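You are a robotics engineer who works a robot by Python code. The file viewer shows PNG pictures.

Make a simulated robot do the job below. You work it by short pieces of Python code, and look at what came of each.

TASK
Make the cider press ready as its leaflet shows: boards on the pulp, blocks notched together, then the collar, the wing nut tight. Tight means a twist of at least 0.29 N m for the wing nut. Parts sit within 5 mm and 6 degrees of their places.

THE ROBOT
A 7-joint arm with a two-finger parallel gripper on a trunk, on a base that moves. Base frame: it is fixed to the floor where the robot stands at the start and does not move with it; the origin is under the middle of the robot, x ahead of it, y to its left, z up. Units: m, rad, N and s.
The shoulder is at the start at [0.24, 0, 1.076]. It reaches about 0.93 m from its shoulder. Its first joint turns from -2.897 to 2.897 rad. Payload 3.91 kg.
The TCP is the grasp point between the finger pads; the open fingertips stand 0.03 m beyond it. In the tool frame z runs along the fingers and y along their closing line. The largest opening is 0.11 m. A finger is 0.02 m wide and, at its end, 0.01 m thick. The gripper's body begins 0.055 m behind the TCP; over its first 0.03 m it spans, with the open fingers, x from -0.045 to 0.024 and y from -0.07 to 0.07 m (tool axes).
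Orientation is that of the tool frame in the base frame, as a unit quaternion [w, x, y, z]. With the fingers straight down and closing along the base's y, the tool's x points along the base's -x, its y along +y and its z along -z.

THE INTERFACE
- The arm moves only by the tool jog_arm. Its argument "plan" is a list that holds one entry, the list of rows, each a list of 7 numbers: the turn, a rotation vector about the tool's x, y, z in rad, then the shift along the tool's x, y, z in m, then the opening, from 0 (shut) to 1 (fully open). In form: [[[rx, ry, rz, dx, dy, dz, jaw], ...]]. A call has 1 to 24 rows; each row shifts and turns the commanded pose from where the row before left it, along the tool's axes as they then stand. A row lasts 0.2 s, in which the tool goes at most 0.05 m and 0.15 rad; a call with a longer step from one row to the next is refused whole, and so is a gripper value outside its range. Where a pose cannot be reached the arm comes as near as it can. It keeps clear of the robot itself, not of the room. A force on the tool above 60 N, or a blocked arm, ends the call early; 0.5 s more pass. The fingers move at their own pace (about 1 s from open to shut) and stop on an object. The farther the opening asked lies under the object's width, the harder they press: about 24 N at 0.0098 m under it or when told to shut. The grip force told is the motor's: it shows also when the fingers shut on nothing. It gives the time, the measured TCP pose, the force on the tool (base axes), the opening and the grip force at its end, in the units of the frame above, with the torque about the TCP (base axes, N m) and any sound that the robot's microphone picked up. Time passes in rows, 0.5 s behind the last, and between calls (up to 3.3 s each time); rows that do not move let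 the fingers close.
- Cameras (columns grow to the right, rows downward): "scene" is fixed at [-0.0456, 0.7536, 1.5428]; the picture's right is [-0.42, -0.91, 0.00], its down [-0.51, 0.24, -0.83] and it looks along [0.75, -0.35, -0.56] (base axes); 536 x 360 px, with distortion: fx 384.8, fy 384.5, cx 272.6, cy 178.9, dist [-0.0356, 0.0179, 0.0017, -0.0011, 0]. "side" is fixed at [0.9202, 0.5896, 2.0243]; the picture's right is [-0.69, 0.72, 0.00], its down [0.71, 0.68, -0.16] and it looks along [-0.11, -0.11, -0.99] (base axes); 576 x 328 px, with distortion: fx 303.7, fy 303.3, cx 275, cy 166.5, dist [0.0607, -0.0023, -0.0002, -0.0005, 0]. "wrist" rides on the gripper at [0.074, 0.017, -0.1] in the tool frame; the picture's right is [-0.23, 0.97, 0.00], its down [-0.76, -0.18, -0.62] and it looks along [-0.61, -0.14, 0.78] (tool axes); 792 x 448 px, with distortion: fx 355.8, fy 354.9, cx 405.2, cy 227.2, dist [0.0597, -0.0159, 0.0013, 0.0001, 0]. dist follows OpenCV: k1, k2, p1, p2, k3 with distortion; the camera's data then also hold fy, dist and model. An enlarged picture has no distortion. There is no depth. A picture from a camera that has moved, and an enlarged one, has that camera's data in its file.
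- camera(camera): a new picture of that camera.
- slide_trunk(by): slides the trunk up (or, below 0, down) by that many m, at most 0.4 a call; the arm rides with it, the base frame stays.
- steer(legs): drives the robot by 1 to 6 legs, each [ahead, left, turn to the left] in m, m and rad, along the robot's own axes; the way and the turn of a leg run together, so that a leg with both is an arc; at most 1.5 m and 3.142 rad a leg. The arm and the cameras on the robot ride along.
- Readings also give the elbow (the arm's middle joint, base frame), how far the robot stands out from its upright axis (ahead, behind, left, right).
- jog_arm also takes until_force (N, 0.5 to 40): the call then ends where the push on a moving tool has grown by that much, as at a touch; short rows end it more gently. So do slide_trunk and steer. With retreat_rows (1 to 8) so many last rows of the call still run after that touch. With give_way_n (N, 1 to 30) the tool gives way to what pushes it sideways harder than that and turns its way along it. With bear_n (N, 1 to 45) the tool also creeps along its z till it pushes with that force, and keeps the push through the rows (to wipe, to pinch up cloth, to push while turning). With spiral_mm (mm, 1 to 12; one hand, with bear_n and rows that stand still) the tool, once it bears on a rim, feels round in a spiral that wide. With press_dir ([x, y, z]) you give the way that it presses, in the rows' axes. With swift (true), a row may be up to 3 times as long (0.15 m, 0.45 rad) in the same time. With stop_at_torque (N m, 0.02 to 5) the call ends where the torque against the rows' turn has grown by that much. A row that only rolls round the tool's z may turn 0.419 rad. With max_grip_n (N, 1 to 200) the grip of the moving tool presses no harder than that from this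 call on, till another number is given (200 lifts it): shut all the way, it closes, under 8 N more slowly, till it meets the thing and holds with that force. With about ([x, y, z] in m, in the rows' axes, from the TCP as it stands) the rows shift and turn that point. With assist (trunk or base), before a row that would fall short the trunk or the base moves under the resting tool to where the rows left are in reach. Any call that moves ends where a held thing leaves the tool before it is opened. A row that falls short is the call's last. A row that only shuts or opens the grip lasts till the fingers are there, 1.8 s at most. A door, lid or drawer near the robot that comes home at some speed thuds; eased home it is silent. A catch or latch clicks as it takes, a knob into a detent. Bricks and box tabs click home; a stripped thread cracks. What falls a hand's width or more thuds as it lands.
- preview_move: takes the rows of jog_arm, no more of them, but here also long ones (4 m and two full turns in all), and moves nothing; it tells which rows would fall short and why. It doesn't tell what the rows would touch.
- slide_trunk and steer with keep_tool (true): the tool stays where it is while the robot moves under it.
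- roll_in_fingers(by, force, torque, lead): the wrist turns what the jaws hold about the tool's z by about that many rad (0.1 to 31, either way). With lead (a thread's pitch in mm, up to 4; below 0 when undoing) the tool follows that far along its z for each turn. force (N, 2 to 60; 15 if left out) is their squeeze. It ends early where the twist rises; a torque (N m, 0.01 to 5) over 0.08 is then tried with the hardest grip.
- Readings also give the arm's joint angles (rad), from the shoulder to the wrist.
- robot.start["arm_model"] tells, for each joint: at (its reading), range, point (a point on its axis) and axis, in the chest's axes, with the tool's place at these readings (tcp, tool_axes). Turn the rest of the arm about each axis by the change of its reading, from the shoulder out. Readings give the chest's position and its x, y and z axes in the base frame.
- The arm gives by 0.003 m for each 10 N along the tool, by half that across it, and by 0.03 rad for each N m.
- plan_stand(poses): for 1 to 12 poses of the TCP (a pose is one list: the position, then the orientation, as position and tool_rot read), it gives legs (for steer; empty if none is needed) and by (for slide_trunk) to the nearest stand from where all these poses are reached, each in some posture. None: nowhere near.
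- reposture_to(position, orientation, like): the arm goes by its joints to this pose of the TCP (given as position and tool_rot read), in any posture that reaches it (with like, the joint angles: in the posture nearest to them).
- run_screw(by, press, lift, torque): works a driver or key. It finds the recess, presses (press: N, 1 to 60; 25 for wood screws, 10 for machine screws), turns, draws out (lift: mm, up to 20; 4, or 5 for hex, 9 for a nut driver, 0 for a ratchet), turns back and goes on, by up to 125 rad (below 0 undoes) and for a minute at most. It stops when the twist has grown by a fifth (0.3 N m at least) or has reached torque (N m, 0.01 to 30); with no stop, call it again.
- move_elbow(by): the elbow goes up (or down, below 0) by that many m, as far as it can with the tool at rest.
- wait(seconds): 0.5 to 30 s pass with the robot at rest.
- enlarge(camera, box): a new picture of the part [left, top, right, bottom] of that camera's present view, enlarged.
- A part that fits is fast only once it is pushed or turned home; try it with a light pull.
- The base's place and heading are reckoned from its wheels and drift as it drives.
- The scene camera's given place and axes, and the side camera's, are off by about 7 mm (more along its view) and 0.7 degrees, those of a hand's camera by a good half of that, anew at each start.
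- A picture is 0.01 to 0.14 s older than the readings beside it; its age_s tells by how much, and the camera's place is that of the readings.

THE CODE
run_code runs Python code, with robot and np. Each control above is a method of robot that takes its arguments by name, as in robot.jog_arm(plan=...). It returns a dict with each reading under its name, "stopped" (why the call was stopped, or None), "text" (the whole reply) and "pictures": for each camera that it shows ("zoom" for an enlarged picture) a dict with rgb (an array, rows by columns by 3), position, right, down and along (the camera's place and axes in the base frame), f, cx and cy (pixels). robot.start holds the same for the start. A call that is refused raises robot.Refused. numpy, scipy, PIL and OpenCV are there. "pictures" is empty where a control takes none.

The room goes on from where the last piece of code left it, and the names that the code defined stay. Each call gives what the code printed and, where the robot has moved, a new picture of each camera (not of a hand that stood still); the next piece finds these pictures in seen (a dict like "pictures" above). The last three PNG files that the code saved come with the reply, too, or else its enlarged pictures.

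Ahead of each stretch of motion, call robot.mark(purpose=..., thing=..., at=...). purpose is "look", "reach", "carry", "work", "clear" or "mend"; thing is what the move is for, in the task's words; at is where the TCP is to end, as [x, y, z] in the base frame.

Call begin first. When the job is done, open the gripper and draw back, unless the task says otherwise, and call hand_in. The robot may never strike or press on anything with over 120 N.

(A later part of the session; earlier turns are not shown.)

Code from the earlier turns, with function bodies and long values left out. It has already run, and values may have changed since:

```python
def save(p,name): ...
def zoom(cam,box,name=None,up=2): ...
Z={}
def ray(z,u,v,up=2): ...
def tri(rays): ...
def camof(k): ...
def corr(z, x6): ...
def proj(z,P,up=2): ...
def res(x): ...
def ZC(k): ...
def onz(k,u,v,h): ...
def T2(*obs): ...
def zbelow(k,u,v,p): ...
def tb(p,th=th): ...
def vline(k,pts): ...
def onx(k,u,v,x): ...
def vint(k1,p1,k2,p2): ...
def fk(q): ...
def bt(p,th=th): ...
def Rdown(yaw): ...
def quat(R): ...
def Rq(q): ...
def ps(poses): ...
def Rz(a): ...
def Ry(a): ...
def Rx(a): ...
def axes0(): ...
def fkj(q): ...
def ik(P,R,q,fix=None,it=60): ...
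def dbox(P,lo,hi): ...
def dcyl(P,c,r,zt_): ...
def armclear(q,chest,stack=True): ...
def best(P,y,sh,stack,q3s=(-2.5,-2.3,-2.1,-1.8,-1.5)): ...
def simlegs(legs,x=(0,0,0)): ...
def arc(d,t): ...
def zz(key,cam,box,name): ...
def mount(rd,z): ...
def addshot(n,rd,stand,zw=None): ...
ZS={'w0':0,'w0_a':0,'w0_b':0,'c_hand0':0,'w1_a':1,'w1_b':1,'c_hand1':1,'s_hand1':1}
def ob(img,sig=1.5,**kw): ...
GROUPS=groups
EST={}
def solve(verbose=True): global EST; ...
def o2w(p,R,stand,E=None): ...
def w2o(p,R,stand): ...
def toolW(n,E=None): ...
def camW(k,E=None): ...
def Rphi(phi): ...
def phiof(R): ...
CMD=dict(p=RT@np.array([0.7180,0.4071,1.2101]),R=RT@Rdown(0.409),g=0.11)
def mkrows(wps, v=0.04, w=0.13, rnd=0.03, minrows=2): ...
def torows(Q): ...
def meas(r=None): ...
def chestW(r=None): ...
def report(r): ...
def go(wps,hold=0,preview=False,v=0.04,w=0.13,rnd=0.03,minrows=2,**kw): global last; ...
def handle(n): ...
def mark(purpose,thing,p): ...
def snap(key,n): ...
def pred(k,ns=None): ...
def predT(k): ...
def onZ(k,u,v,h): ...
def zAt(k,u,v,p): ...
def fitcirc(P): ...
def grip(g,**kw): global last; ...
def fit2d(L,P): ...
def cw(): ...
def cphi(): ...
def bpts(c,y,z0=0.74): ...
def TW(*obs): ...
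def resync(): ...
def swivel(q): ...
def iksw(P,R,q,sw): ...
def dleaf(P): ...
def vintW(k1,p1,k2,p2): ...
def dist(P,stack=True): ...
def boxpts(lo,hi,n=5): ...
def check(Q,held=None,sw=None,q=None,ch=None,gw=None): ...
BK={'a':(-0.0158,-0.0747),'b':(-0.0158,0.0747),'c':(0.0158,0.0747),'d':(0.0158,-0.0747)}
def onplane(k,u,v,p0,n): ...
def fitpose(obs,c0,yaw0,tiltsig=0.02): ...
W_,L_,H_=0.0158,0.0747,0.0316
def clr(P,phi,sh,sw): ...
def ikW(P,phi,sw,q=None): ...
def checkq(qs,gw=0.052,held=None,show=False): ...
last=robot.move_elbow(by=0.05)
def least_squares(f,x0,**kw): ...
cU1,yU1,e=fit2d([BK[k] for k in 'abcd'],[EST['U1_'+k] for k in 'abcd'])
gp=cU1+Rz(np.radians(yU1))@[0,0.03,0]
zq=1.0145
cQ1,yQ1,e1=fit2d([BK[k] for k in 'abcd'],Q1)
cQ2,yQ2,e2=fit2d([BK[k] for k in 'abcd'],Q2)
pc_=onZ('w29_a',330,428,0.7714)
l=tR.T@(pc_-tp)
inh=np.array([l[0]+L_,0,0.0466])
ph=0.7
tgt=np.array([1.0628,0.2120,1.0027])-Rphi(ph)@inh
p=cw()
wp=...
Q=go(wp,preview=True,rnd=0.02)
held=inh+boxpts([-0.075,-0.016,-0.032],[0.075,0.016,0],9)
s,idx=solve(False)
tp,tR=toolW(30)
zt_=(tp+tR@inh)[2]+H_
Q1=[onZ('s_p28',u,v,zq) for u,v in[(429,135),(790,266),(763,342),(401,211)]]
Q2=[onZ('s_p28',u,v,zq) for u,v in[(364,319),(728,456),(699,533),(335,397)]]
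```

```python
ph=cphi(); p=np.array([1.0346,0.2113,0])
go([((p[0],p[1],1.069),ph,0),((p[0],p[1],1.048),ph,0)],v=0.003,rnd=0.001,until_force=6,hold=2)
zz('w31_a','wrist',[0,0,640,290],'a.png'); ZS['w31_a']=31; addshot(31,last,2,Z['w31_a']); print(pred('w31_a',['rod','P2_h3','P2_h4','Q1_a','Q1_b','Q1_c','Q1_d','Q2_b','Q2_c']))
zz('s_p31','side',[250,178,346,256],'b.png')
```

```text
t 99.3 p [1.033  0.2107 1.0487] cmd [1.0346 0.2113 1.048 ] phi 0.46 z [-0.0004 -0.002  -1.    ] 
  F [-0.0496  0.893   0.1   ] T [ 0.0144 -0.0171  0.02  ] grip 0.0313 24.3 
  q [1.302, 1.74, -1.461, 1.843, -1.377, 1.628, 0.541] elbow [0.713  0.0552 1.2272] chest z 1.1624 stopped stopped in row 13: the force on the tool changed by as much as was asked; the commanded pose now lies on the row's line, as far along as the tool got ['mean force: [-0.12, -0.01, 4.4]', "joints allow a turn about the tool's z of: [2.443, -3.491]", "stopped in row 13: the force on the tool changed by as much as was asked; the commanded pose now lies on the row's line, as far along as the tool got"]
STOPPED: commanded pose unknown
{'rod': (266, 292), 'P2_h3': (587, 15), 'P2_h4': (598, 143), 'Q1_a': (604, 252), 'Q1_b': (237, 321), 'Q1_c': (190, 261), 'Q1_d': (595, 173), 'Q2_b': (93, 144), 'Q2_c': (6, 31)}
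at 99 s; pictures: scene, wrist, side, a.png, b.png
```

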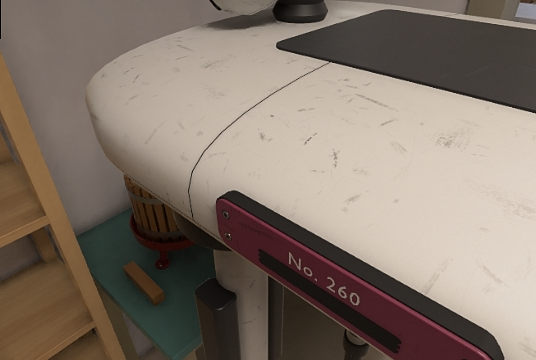

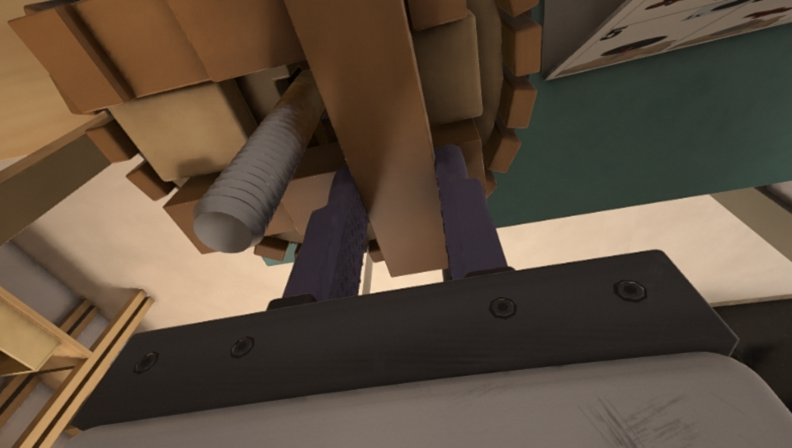

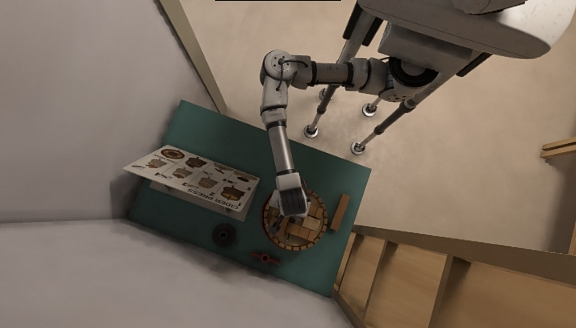

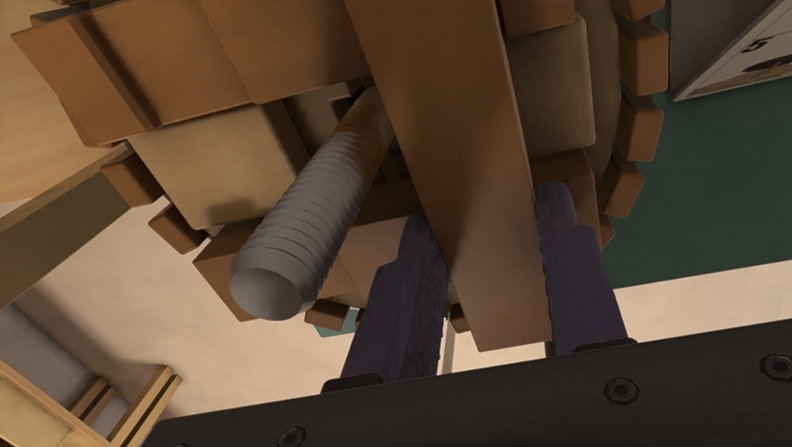

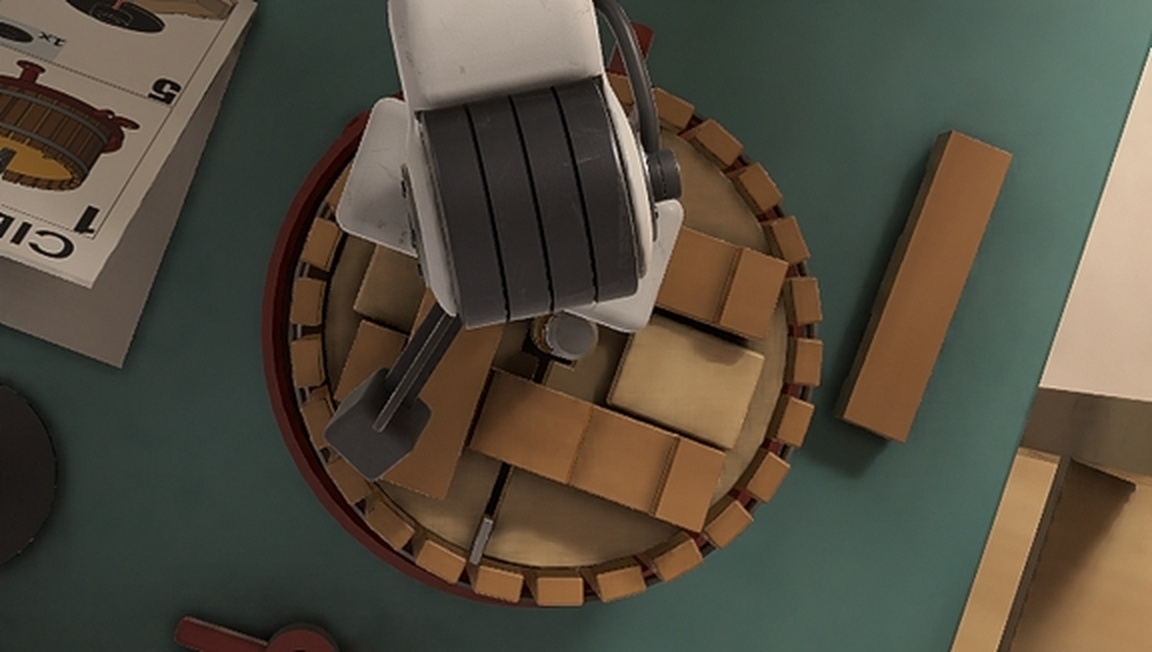

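```python
CMD['p'][2]=1.049
cU2,yU2,e=fit2d([BK[k] for k in 'bcda'],[EST['U2_'+k] for k in 'abcd']); print(cU2,yU2,e)
ph=yU2-90; gp=cU2+Rz(np.radians(ph))@[-0.036,0,0]; gp[2]=0.7875; print(gp)
p=cw()
wp=[((p[0],p[1],1.10),cphi(),0.046),((0.96,0.25,1.11),ph,0.054),((gp[0],gp[1],1.07),ph,0.056),((gp[0],gp[1],0.83),ph,0.056)]
g0=CMD['g'];CMD['g']=0.044;Q=go(wp+[(gp,ph,0.056)],preview=True,rnd=0.02);CMD['g']=g0
STACKZ=1.035; check(Q[2:8]); STACKZ=1.015
for sw in (0,5,12): check(Q[6:],sw=sw)
print(Q[:6])
```

```text
[0.9766 0.4255 0.    ] 87.9875912840645 0.0006725579868864468
[0.9406 0.4267 0.7875]
17 rows; every row is in reach
{'upper': (0.253, 'stack', 5), 'elb': (0.205, 'stack', 5), 'fore': (0.095, 'shelf', 5), 'wrist': (0.092, 'rod', 0), 'cam': (0.107, 'rod', 2), 'body': (0.077, 'shelf', 5), 'fing': (0.034, 'stack', 3)} 
end q [ 1.1051  1.7678 -1.3125  2.2371 -1.2561  1.6468  1.1974]
{'upper': (0.147, 'press', 10), 'elb': (0.049, 'press', 10), 'fore': (0.03, 'press', 10), 'wrist': (0.061, 'press', 10), 'cam': (0.029, 'press', 7), 'body': (0.031, 'press', 10), 'fing': (0.048, 'press', 7)} 
end q [ 1.0052  1.3714 -1.9686  2.1761 -1.9679  1.37    1.2792]
{'upper': (0.148, 'press', 10), 'elb': (0.051, 'press', 10), 'fore': (0.03, 'press', 10), 'wrist': (0.061, 'press', 10), 'cam': (0.029, 'press', 7), 'body': (0.031, 'press', 10), 'fing': (0.048, 'press', 7)} 
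end q [ 0.973   1.4432 -2.0044  2.1759 -1.9336  1.2971  1.3091]
{'upper': (0.154, 'press', 10), 'elb': (0.057, 'stack', 10), 'fore': (0.032, 'press', 10), 'wrist': (0.061, 'press', 10), 'cam': (0.029, 'press', 7), 'body': (0.031, 'press', 10), 'fing': (0.048, 'press', 7)} 
end q [ 0.927   1.5362 -2.055   2.1759 -1.8908  1.1994  1.3457]
[[ 1.0361  0.2152  1.0613  1.0419  0.0445]
 [ 1.031   0.2178  1.0903  0.8594  0.0458]
 [ 1.0001  0.2336  1.1047 -0.2398  0.0499]
 [ 0.9688  0.2557  1.1074 -1.327   0.0538]
 [ 0.9571  0.2916  1.1013 -1.6127  0.0544]
 [ 0.9526  0.3291  1.0928 -1.6185  0.0549]]
at 99 s; pictures: scene, wrist, side
```

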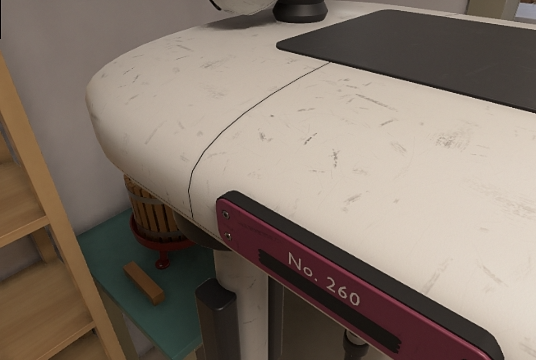

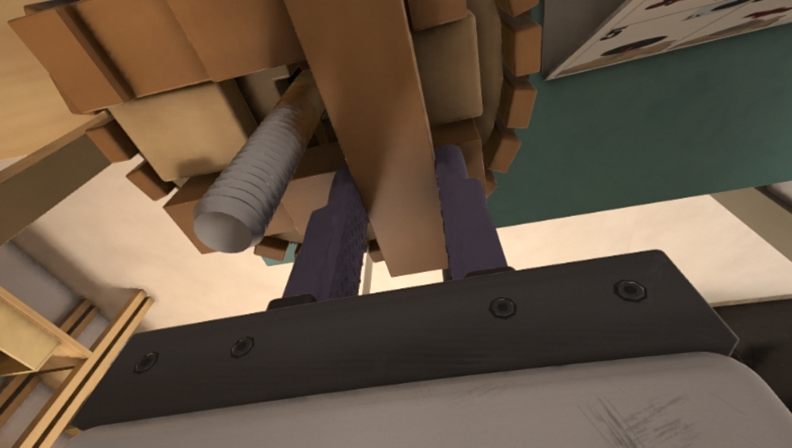

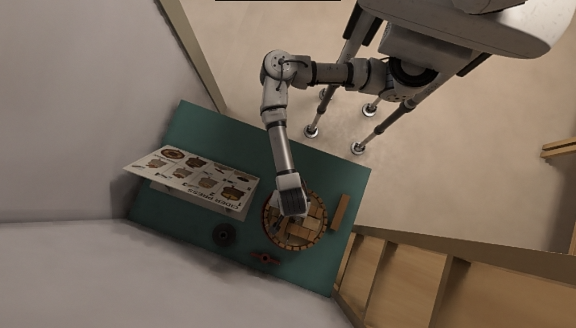

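```python
mark('clear','first upper block',(p[0],p[1],1.10))
grip(0.044)
mark('reach','second upper block',gp)
go(wp,rnd=0.02); print(swivel(last['joint angles']))
zz('w32_a','wrist',[230,0,640,280],'a.png'); ZS['w32_a']=32; addshot(32,last,2,Z['w32_a']); print(pred('w32_a',['U2_'+k for k in 'abcd']))
zz('s_p32','side',[250,178,346,256],'b.png')
```

```text
t 100.3 p [1.033  0.2107 1.0487] cmd [1.0346 0.2113 1.049 ] phi 0.46 z [-0.0004 -0.002  -1.    ] 
  F [-0.3026 -0.196   0.1   ] T [-0.0275  0.0119  0.    ] grip 0.0442 0.1 
  q [1.302, 1.74, -1.461, 1.843, -1.377, 1.628, 0.541] elbow [0.713  0.0552 1.2272] chest z 1.1625 stopped None ['mean force: [0.15, 0.03, 0.08]', "joints allow a turn about the tool's z of: [2.443, -3.491]"]
t 103.9 p [0.9401 0.425  0.8301] cmd [0.9406 0.4267 0.83  ] phi -2.35 z [ 0.0019 -0.0005 -1.    ] 
  F [-0.5656 -0.3002  0.    ] T [-0.0119 -0.0275  0.04  ] grip 0.0564 0.0 
  q [0.953, 1.607, -1.969, 2.231, -1.794, 1.236, 1.342] elbow [0.8172 0.1157 1.1612] chest z 1.163 stopped None ["joints allow a turn about the tool's z of: [1.745, -4.363]"]
12.42244012115572
{'U2_a': (409, 320), 'U2_b': (321, 338)}
at 104 s; pictures: scene, wrist, side, a.png, b.png
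```

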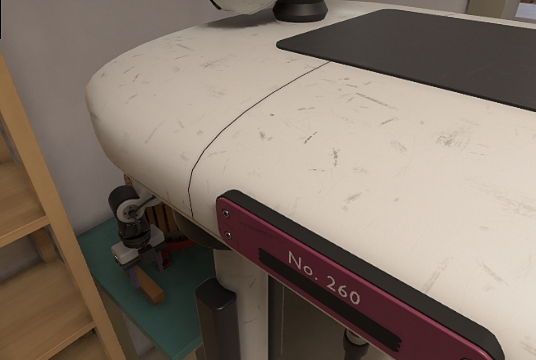

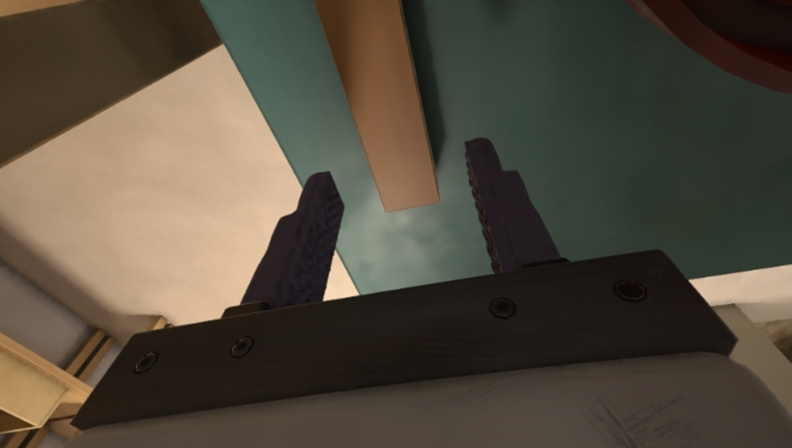

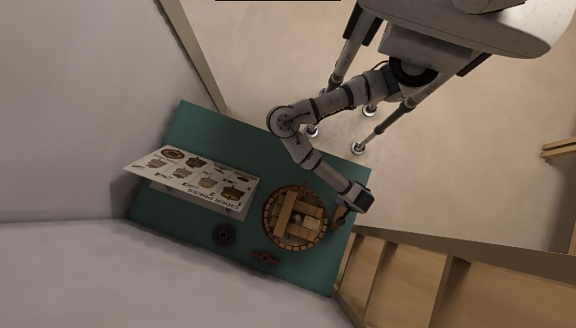

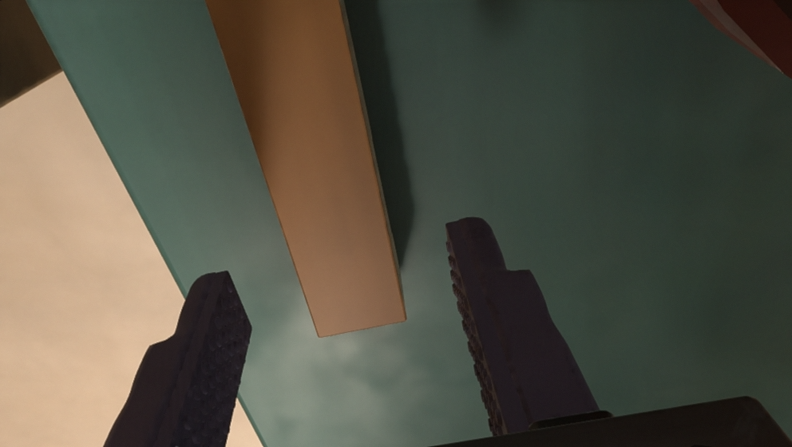

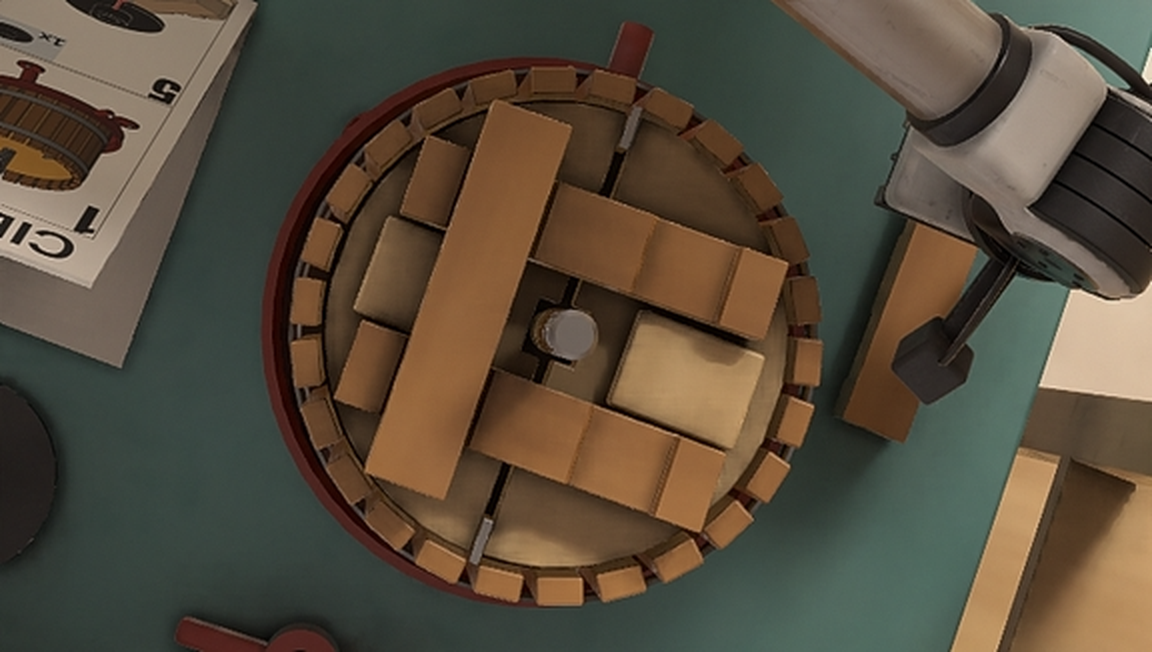

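```python
Q1=[onZ('s_p32',u,v,zq) for u,v in[(427,135),(788,264),(761,341),(399,212)]]; Q2=[onZ('s_p32',u,v,zq) for u,v in[(361,319),(726,453),(698,531),(333,398)]]
cQ1,yQ1,e1=fit2d([BK[k] for k in 'abcd'],Q1); cQ2,yQ2,e2=fit2d([BK[k] for k in 'abcd'],Q2); print(cQ1,yQ1,e1,cQ2,yQ2,e2)
print(fit2d([BK[k] for k in 'bcda'],[onZ('s_p32',u,v,1.034) for u,v in[(493,99),(573,127),(444,500),(364,472)]]))
n1=cQ1+Rz(np.radians(yQ1))@[0,0.038,0]; n2=cQ2+Rz(np.radians(yQ2))@[0,0.038,0]; print(n1,n2)
go([(gp,ph,0.056)],v=0.01,until_force=8)
if not last['stopped'] and np.linalg.norm(last['contact_force'])<3 and np.linalg.norm(meas()[0]-gp)<0.004: grip(0)
zz('w33_a','wrist',[230,0,640,290],'a.png'); ZS['w33_a']=33; addshot(33,last,2,Z['w33_a']); print(pred('w33_a',['U2_'+k for k in 'abcd']))
```

```text
[1.0244 0.2485 0.    ] 0.7786871353956165 0.000439798833890037 [1.1009 0.2494 0.    ] 0.5585439014878096 0.0005732091325727532
(array([1.0633, 0.2104, 0.    ]), np.float64(90.85348832972534), np.float64(0.000614492486189641))
[1.0239 0.2865 0.    ] [1.1005 0.2874 0.    ]
t 106.3 p [0.9406 0.4247 0.7881] cmd [0.9406 0.4267 0.7875] phi -2.35 z [ 0.0019 -0.0005 -1.    ] 
  F [-0.3299 -0.511  -0.1   ] T [ 0.0315 -0.0027 -0.02  ] grip 0.0564 0.1 
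  q [0.927, 1.543, -2.058, 2.175, -1.888, 1.194, 1.351] elbow [0.8222 0.1151 1.1351] chest z 1.163 stopped None ["joints allow a turn about the tool's z of: [2.094, -4.363]"]
t 107.5 p [0.9407 0.4249 0.7881] cmd [0.9406 0.4267 0.7875] phi -2.35 z [ 0.0019 -0.0005 -1.    ] 
  F [ 0.1836 -0.0794  0.3   ] T [ 0.0196 -0.0303 -0.02  ] grip 0.0315 24.0 
  q [0.927, 1.541, -2.058, 2.175, -1.888, 1.192, 1.349] elbow [0.8222 0.1151 1.1351] chest z 1.163 stopped None ['mean force: [-0.2, 0.26, 0.11]', "joints allow a turn about the tool's z of: [2.094, -4.363]"]
{'U2_a': (420, 390), 'U2_b': (319, 409)}
at 108 s; pictures: scene, wrist, side, a.png
```

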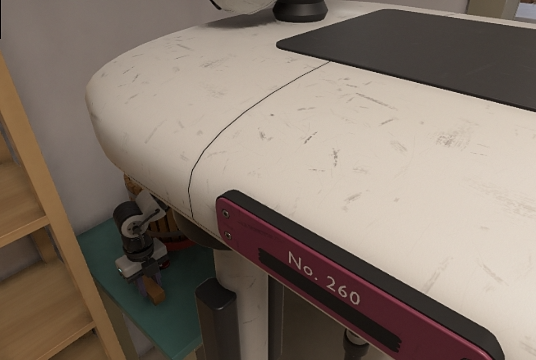

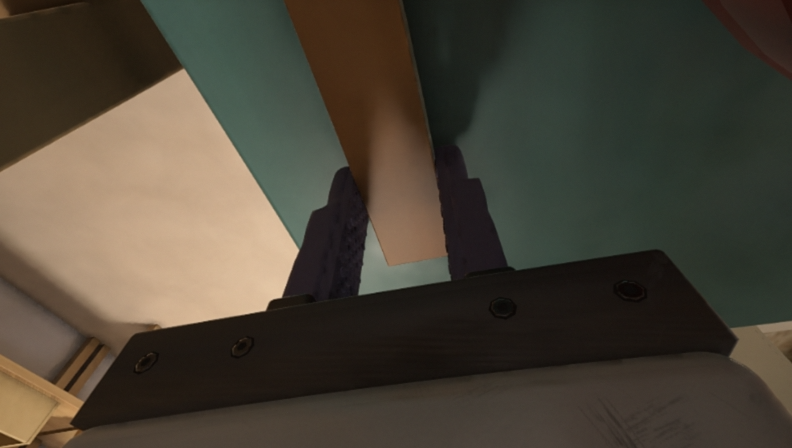

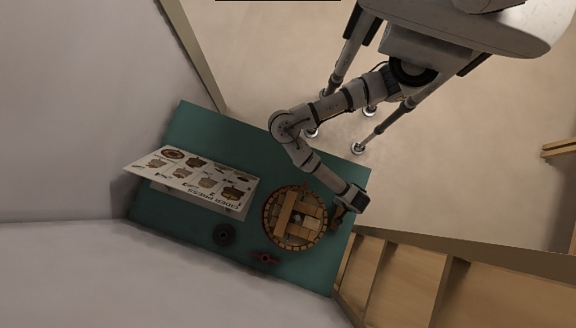

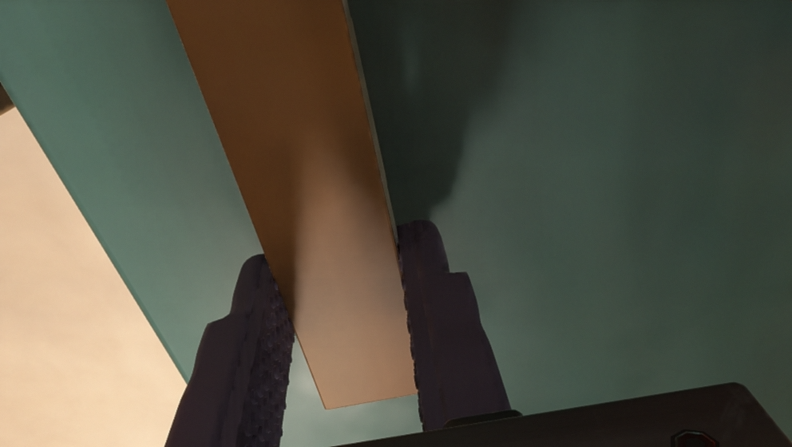

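```python
tp,tR=toolW(33); pc_=onZ('w33_a',325,409,0.7714); l=tR.T@(pc_-tp); print(l, tR.T@(np.r_[cU2[:2],0.74]-tp))
inh=np.array([l[0]+L_+0.0003,0,0.048]); 
ph=0.7; ctr=np.r_[((n1+n2)/2)[:2],1.0023]; tgt=ctr-Rphi(ph)@inh; print(tgt)
p=cw()
wp=[((p[0],p[1],0.84),cphi(),0),((0.955,0.42,1.10),ph,0),((tgt[0]-0.005,tgt[1]+0.01,1.10),ph,0),((tgt[0],tgt[1],1.073),ph,0)]
Q=go(wp,preview=True,rnd=0.02)
held=inh+boxpts([-0.075,-0.016,-0.032],[0.075,0.016,0],9); check(Q,held)
mark('carry','second upper block',tgt)
go(wp,rnd=0.02); print(swivel(last['joint angles']))
zz('w34_a','wrist',[200,0,760,290],'a.png'); ZS['w34_a']=34; addshot(34,last,2,Z['w34_a']); print(pred('w34_a',['rod','rib1','P1_h3','P1_h4','Q1_b','Q1_c','Q2_b']))
zz('s_p34','side',[250,178,346,256],'b.png')
```

```text
[-0.0392 -0.0156  0.0167] [ 0.0359 -0.0021  0.0481]
[1.0264 0.2865 1.0503]
14 rows; every row is in reach
{'upper': (0.161, 'stack', 0), 'elb': (0.064, 'stack', 0), 'fore': (0.039, 'press', 0), 'wrist': (0.057, 'rod', 13), 'cam': (0.029, 'press', 2), 'body': (0.038, 'press', 0), 'fing': (0.019, 'rod', 13), 'held': (0.01, 'stack', 13)} 
end q [ 1.2196  1.8832 -1.4795  1.9327 -1.2469  1.5432  0.7031]
t 110.7 p [1.0238 0.2857 1.0741] cmd [1.0264 0.2865 1.073 ] phi 0.71 z [ 0.  0. -1.] 
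  F [ 0.263   0.1042 -0.8   ] T [-0.0288  0.0342 -0.01  ] grip 0.0315 24.2 
  q [1.218, 1.822, -1.435, 1.932, -1.286, 1.606, 0.717] elbow [0.7365 0.0703 1.2566] chest z 1.162 stopped None ["joints allow a turn about the tool's z of: [2.269, -3.665]"]
7.709503283273076
{'rod': (431, 138), 'rib1': (395, 247), 'P1_h3': (157, 161), 'P1_h4': (112, 39), 'Q1_b': (196, 267), 'Q1_c': (166, 190), 'Q2_b': (102, 40)}
at 111 s; pictures: scene, wrist, side, a.png, b.png
```

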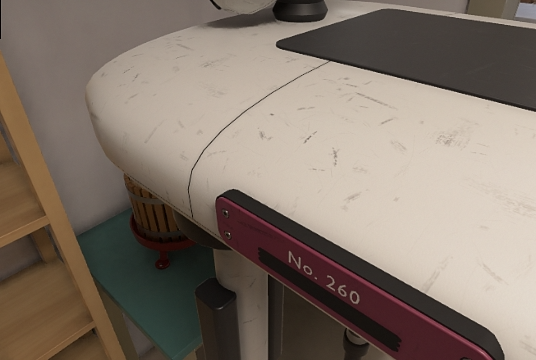

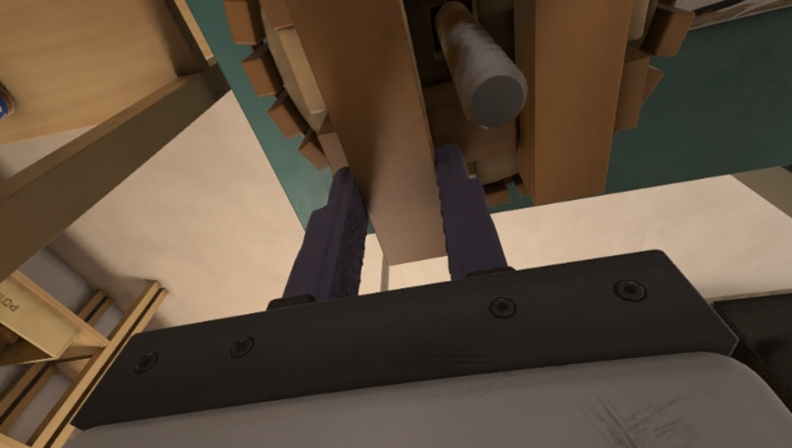

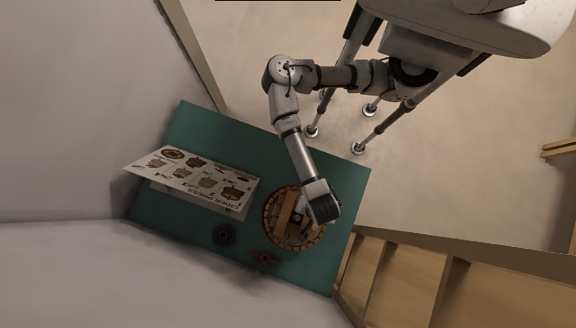

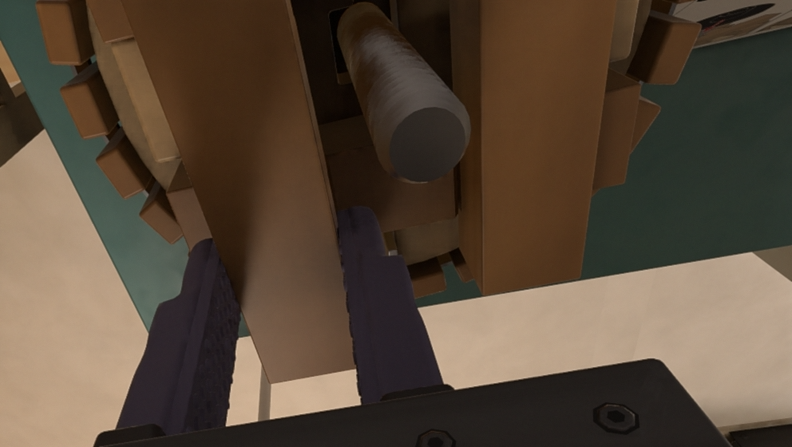

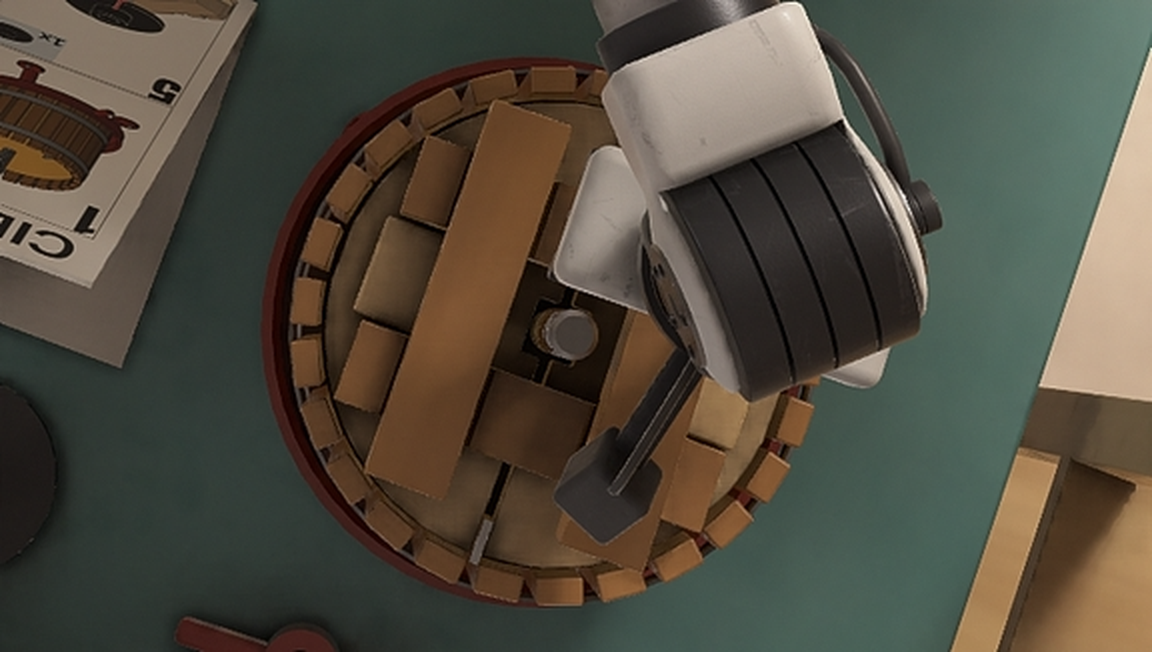

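```python
ob('w34_a',2,rod=(427,145),V1_b=(481,297),V1_a=(581,278)); ob('s_p32',1.5,V1_a=(493,99),V1_b=(573,127))
s,idx=solve(False); print(np.sqrt(np.mean(s.fun**2)),EST['rod'],EST['sh',34],EST['V1_a'],EST['V1_b']); tp,tR=toolW(34); print(tp,phiof(tR),tp+tR@inh,cw())
c_,y_=fitpose([('w34_a',(W_,L_,H_),(271,384)),('s_p34',(W_,-L_,H_),(640,570)),('s_p34',(-W_,-L_,H_),(557,542))],tp+tR@inh,90.7,0.001)
d=ctr[:2]-c_[:2]; print(d)
if np.linalg.norm(d)<0.003:
    p=cw()+np.r_[d*0.6,0]; ph=cphi()
    go([((p[0],p[1],1.069),ph,0),((p[0],p[1],1.0485),ph,0)],v=0.003,rnd=0.001,until_force=6,hold=2)
    zz('s_p35','side',[250,178,346,256],'b.png')
```

```text
0.5021081502540821 [1.0634 0.2492 1.0826] [-0.0001 -0.0001  0.0005  0.0008 -0.0006 -0.0002] [0.9887 0.1933 1.0342] [0.9882 0.2258 1.0347]
[1.025  0.285  1.0739] 0.878466865261743 [1.0607 0.2854 1.0258] [1.0267 0.2865 1.073 ]
centre [1.0608 0.285  1.0263] yaw 91.23 tilt [0. 0.] res px [ 0.  0. -1.  1.  1. -0.]
[0.0014 0.002 ]
t 113.5 p [1.028  0.2866 1.051 ] cmd [1.0276 0.2877 1.0485] phi 0.85 z [ 0.0024  0.0016 -1.    ] 
  F [-0.5458  1.7613  3.2   ] T [-0.0275  0.0119 -0.02  ] grip 0.0315 23.6 
  q [1.213, 1.796, -1.477, 1.948, -1.328, 1.571, 0.724] elbow [0.739  0.0711 1.2464] chest z 1.1621 stopped None ['mean force: [-1.62, 1.0, 2.99]', "joints allow a turn about the tool's z of: [2.269, -3.665]"]
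at 114 s; pictures: scene, wrist, side, b.png
```

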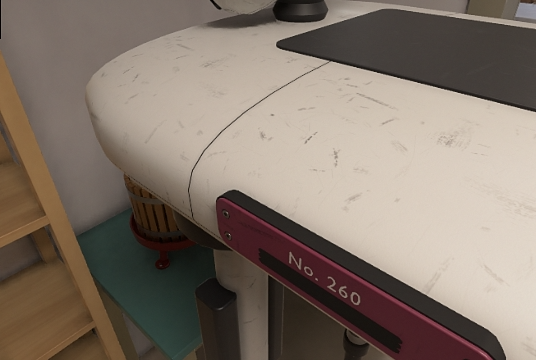

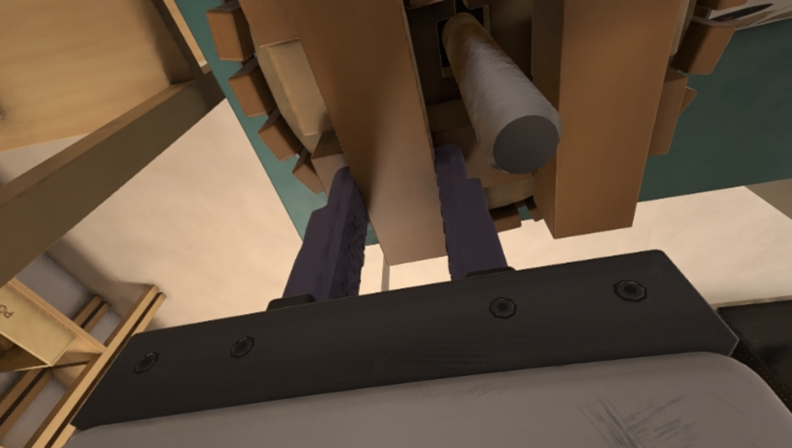

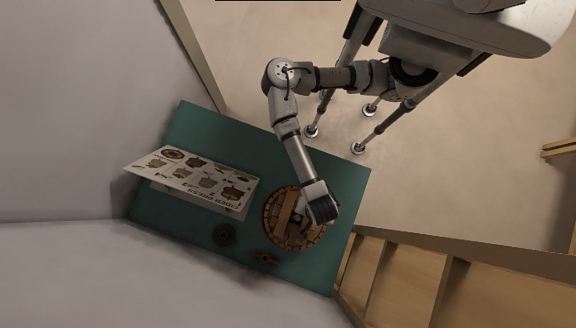

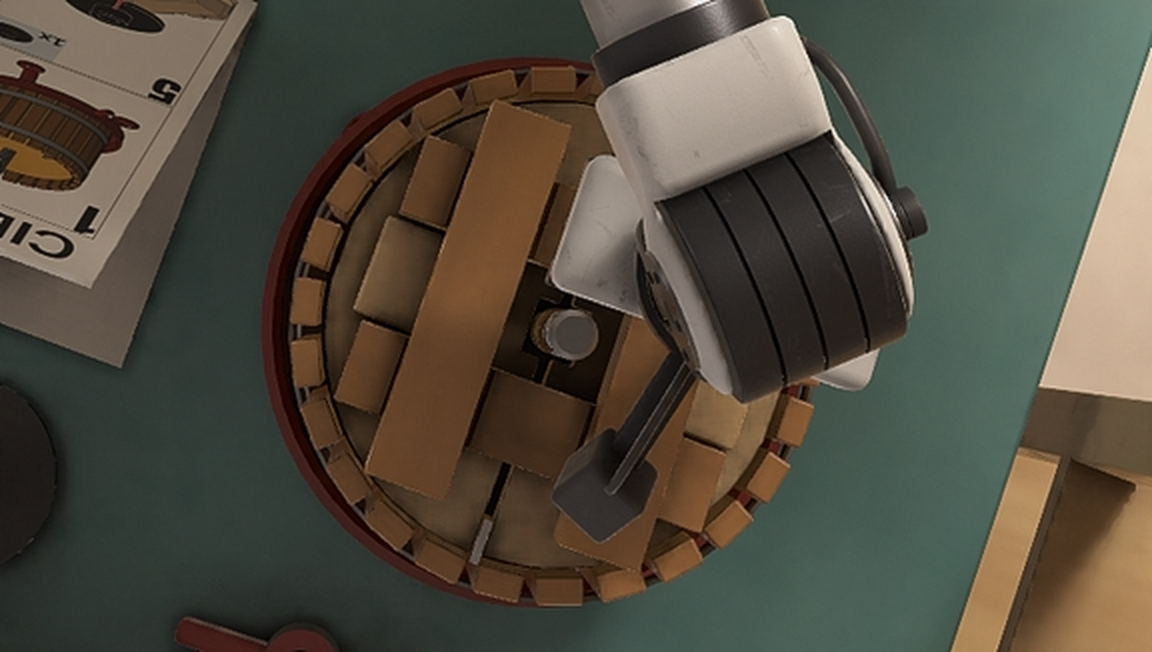

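```python
STACKZ=1.035
NUT=onZ('s_back',514,356,0.772); COL=onZ('s_back',170,166,0.77); print(NUT,COL)
def clr3(P,phi,sh,q3=-2.19):
    ch=np.array(sh)-[0.1,0,0]; d=np.array(P)-sh; az=np.arctan2(d[1],d[0])
    q,ok=ik(np.array(P)-ch,Rphi(phi),[-az+0.5,1.6,q3,1.2,-1.2,1.2,0],fix=2)
    if q[1]>1.92: q[1]=1.92; q,ok=ik(np.array(P)-ch,Rphi(phi),q,fix=1)
    if not ok: return None
    pts=fkj(q)[2]+ch; L=np.linspace(0,1,25)[:,None]; out=[]
    for a,b,r_ in[(1,3,0.065),(3,4,0.06),(4,5,0.036)]:
        dd=dist(pts[a]+(pts[b]-pts[a])*L); dd.pop('back'); k=min(dd,key=dd.get); out.append((round(float(dd[k]-r_),3),k))
    return min(out),round(swivel(q)),np.round(q[[0,1,3,5]],2).tolist()
for sh in [(0.70,0.15),(0.70,0.05),(0.70,-0.05),(0.74,0.15),(0.74,0.05),(0.74,-0.05),(0.78,0.1),(0.78,0.0),(0.76,-0.1)]:
    print(sh,'col',clr3((COL[0],COL[1],0.785),90,(*sh,1.16)),'nut',clr3((NUT[0],NUT[1],0.782),90,(*sh,1.16)),'rod',clr3((1.063,0.249,1.10),90,(*sh,1.16)))
```

```text
[1.2526 0.2041 0.772 ] [1.2274 0.0151 0.77  ]
(0.7, 0.15) col ((0.022, 'leaf'), 32, [0.88, 1.71, 1.52, 0.97]) nut ((0.039, 'press'), 32, [0.51, 1.69, 1.47, 0.98]) rod ((0.185, 'rod'), 12, [0.89, 1.92, 2.15, 1.57])
(0.7, 0.05) col ((0.032, 'leaf'), 32, [0.72, 1.72, 1.59, 0.96]) nut ((0.043, 'press'), 32, [0.3, 1.67, 1.39, 0.99]) rod ((0.185, 'rod'), 12, [0.59, 1.92, 2.03, 1.58])
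(0.7, -0.05) col ((0.042, 'leaf'), 32, [0.53, 1.72, 1.58, 0.96]) nut ((0.045, 'press'), 32, [0.07, 1.64, 1.21, 1.03]) rod ((0.185, 'rod'), 12, [0.28, 1.92, 1.84, 1.59])
(0.74, 0.15) col ((0.027, 'leaf'), 32, [0.96, 1.73, 1.68, 0.94]) nut ((0.044, 'press'), 32, [0.57, 1.72, 1.64, 0.95]) rod ((0.185, 'rod'), 12, [0.93, 1.92, 2.27, 1.56])
(0.74, 0.05) col ((0.039, 'leaf'), 32, [0.79, 1.74, 1.74, 0.94]) nut ((0.048, 'press'), 32, [0.35, 1.71, 1.56, 0.96]) rod ((0.185, 'rod'), 12, [0.6, 1.92, 2.14, 1.57])
(0.74, -0.05) col ((0.051, 'leaf'), 32, [0.58, 1.74, 1.73, 0.94]) nut ((0.049, 'press'), 32, [0.12, 1.68, 1.39, 0.99]) rod ((0.185, 'rod'), 12, [0.29, 1.92, 1.95, 1.58])
(0.78, 0.1) col ((0.039, 'leaf'), 31, [0.96, 1.75, 1.86, 0.93]) nut ((0.049, 'press'), 31, [0.51, 1.73, 1.76, 0.94]) rod ((0.185, 'rod'), 12, [0.78, 1.92, 2.32, 1.56])
(0.78, 0.0) col ((0.053, 'leaf'), 31, [0.75, 1.76, 1.89, 0.93]) nut ((0.051, 'press'), 32, [0.27, 1.72, 1.64, 0.95]) rod ((0.185, 'rod'), 12, [0.44, 1.92, 2.15, 1.57])
(0.76, -0.1) col ((0.061, 'leaf'), 32, [0.49, 1.74, 1.77, 0.93]) nut ((0.05, 'press'), 32, [0.01, 1.67, 1.36, 1.0]) rod ((0.185, 'rod'), 12, [0.13, 1.92, 1.87, 1.58])
at 114 s; pictures: none, as the robot has not moved
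```

```python
p=cw()
mark('clear','second upper block',(p[0],p[1],1.14))
grip(0.044)
go([((p[0],p[1],1.08),cphi(),0.044),((p[0],p[1],1.14),cphi(),0.058)],v=0.03,rnd=0.003)
cp,cR=chestW(); base=cp-cR[:,0]*0.14; d=cR.T@(np.array([0.49,0.045,base[2]])-base); print(base,d)
mark('reach','collar',cw())
last=robot.steer(legs=[[float(d[0]),float(d[1]),0]],keep_tool=True); STAND=3; EST['st',3]=EST['st',2].copy(); report(last); print(last['robot x, y, heading'],swivel(last['joint angles']))
zz('w36_a','wrist',[200,0,700,220],'a.png'); ZS['w36_a']=36; addshot(36,last,3,Z['w36_a']); print(pred('w36_a',['rod','rib1','V1_a','V1_b','P1_h3']))
zz('c_p36','scene',[115,130,220,215],'b.png')
zz('c_hand36','scene',[110,70,215,145],'c.png'); ZS['c_hand36']=36; print(predT('c_hand36'))
```

```text
t 114.7 p [1.028  0.2867 1.051 ] cmd [1.0276 0.2877 1.0485] phi 0.74 z [ 0.0024  0.0016 -1.    ] 
  F [ 0.4217  0.4713 -0.2   ] T [-0.0144  0.0171 -0.02  ] grip 0.0443 0.1 
  q [1.213, 1.796, -1.477, 1.95, -1.326, 1.571, 0.728] elbow [0.739  0.0711 1.2464] chest z 1.162 stopped None ['mean force: [-0.18, 0.28, 0.17]', "joints allow a turn about the tool's z of: [2.269, -3.665]"]
t 116.3 p [1.0279 0.2846 1.1382] cmd [1.0276 0.2877 1.14  ] phi 0.38 z [ 0.0028  0.0035 -1.    ] 
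  F [ 0.1017 -1.0245  0.9   ] T [ 0.004   0.0092 -0.03  ] grip 0.0568 0.0 
  q [1.21, 1.902, -1.337, 1.854, -1.187, 1.686, 0.691] elbow [0.7354 0.0816 1.2872] chest z 1.162 stopped None ["joints allow a turn about the tool's z of: [1.396, -3.665]"]
[0.345  0.3859 1.162 ] [ 0.1474 -0.3399 -0.    ]
t 123.9 p [1.0242 0.2882 1.1379] cmd [1.0276 0.2877 1.14  ] phi 0.02 z [ 0.0028  0.0035 -1.    ] 
  F [-0.1191 -0.2754  0.1   ] T [ 0.0315 -0.0027  0.05  ] grip 0.0568 0.1 
  q [0.524, 2.162, -1.365, 2.087, -0.963, 1.442, 1.571] elbow [ 0.9956 -0.07    1.3684] chest z 1.1614 stopped None []
[0.4216, 0.2438, 0.404] 25.992922782008744
{'rod': (434, 65), 'rib1': (425, 204), 'V1_a': (586, 211), 'V1_b': (499, 231), 'P1_h3': (213, 122)}
{'T_s1': (478, 226), 'T_s2': (406, 251), 'T_s3': (223, 314), 'T_s4': (144, 341), 'T_b1': (587, 273), 'T_b2': (515, 299), 'T_b3': (331, 366), 'T_b4': (251, 395), 'F_pp': (516, 604), 'F_pm': (324, 685), 'F_mp': (562, 628), 'F_mm': (369, 711)}
at 124 s; pictures: scene, wrist, side, a.png, b.png, c.png
```

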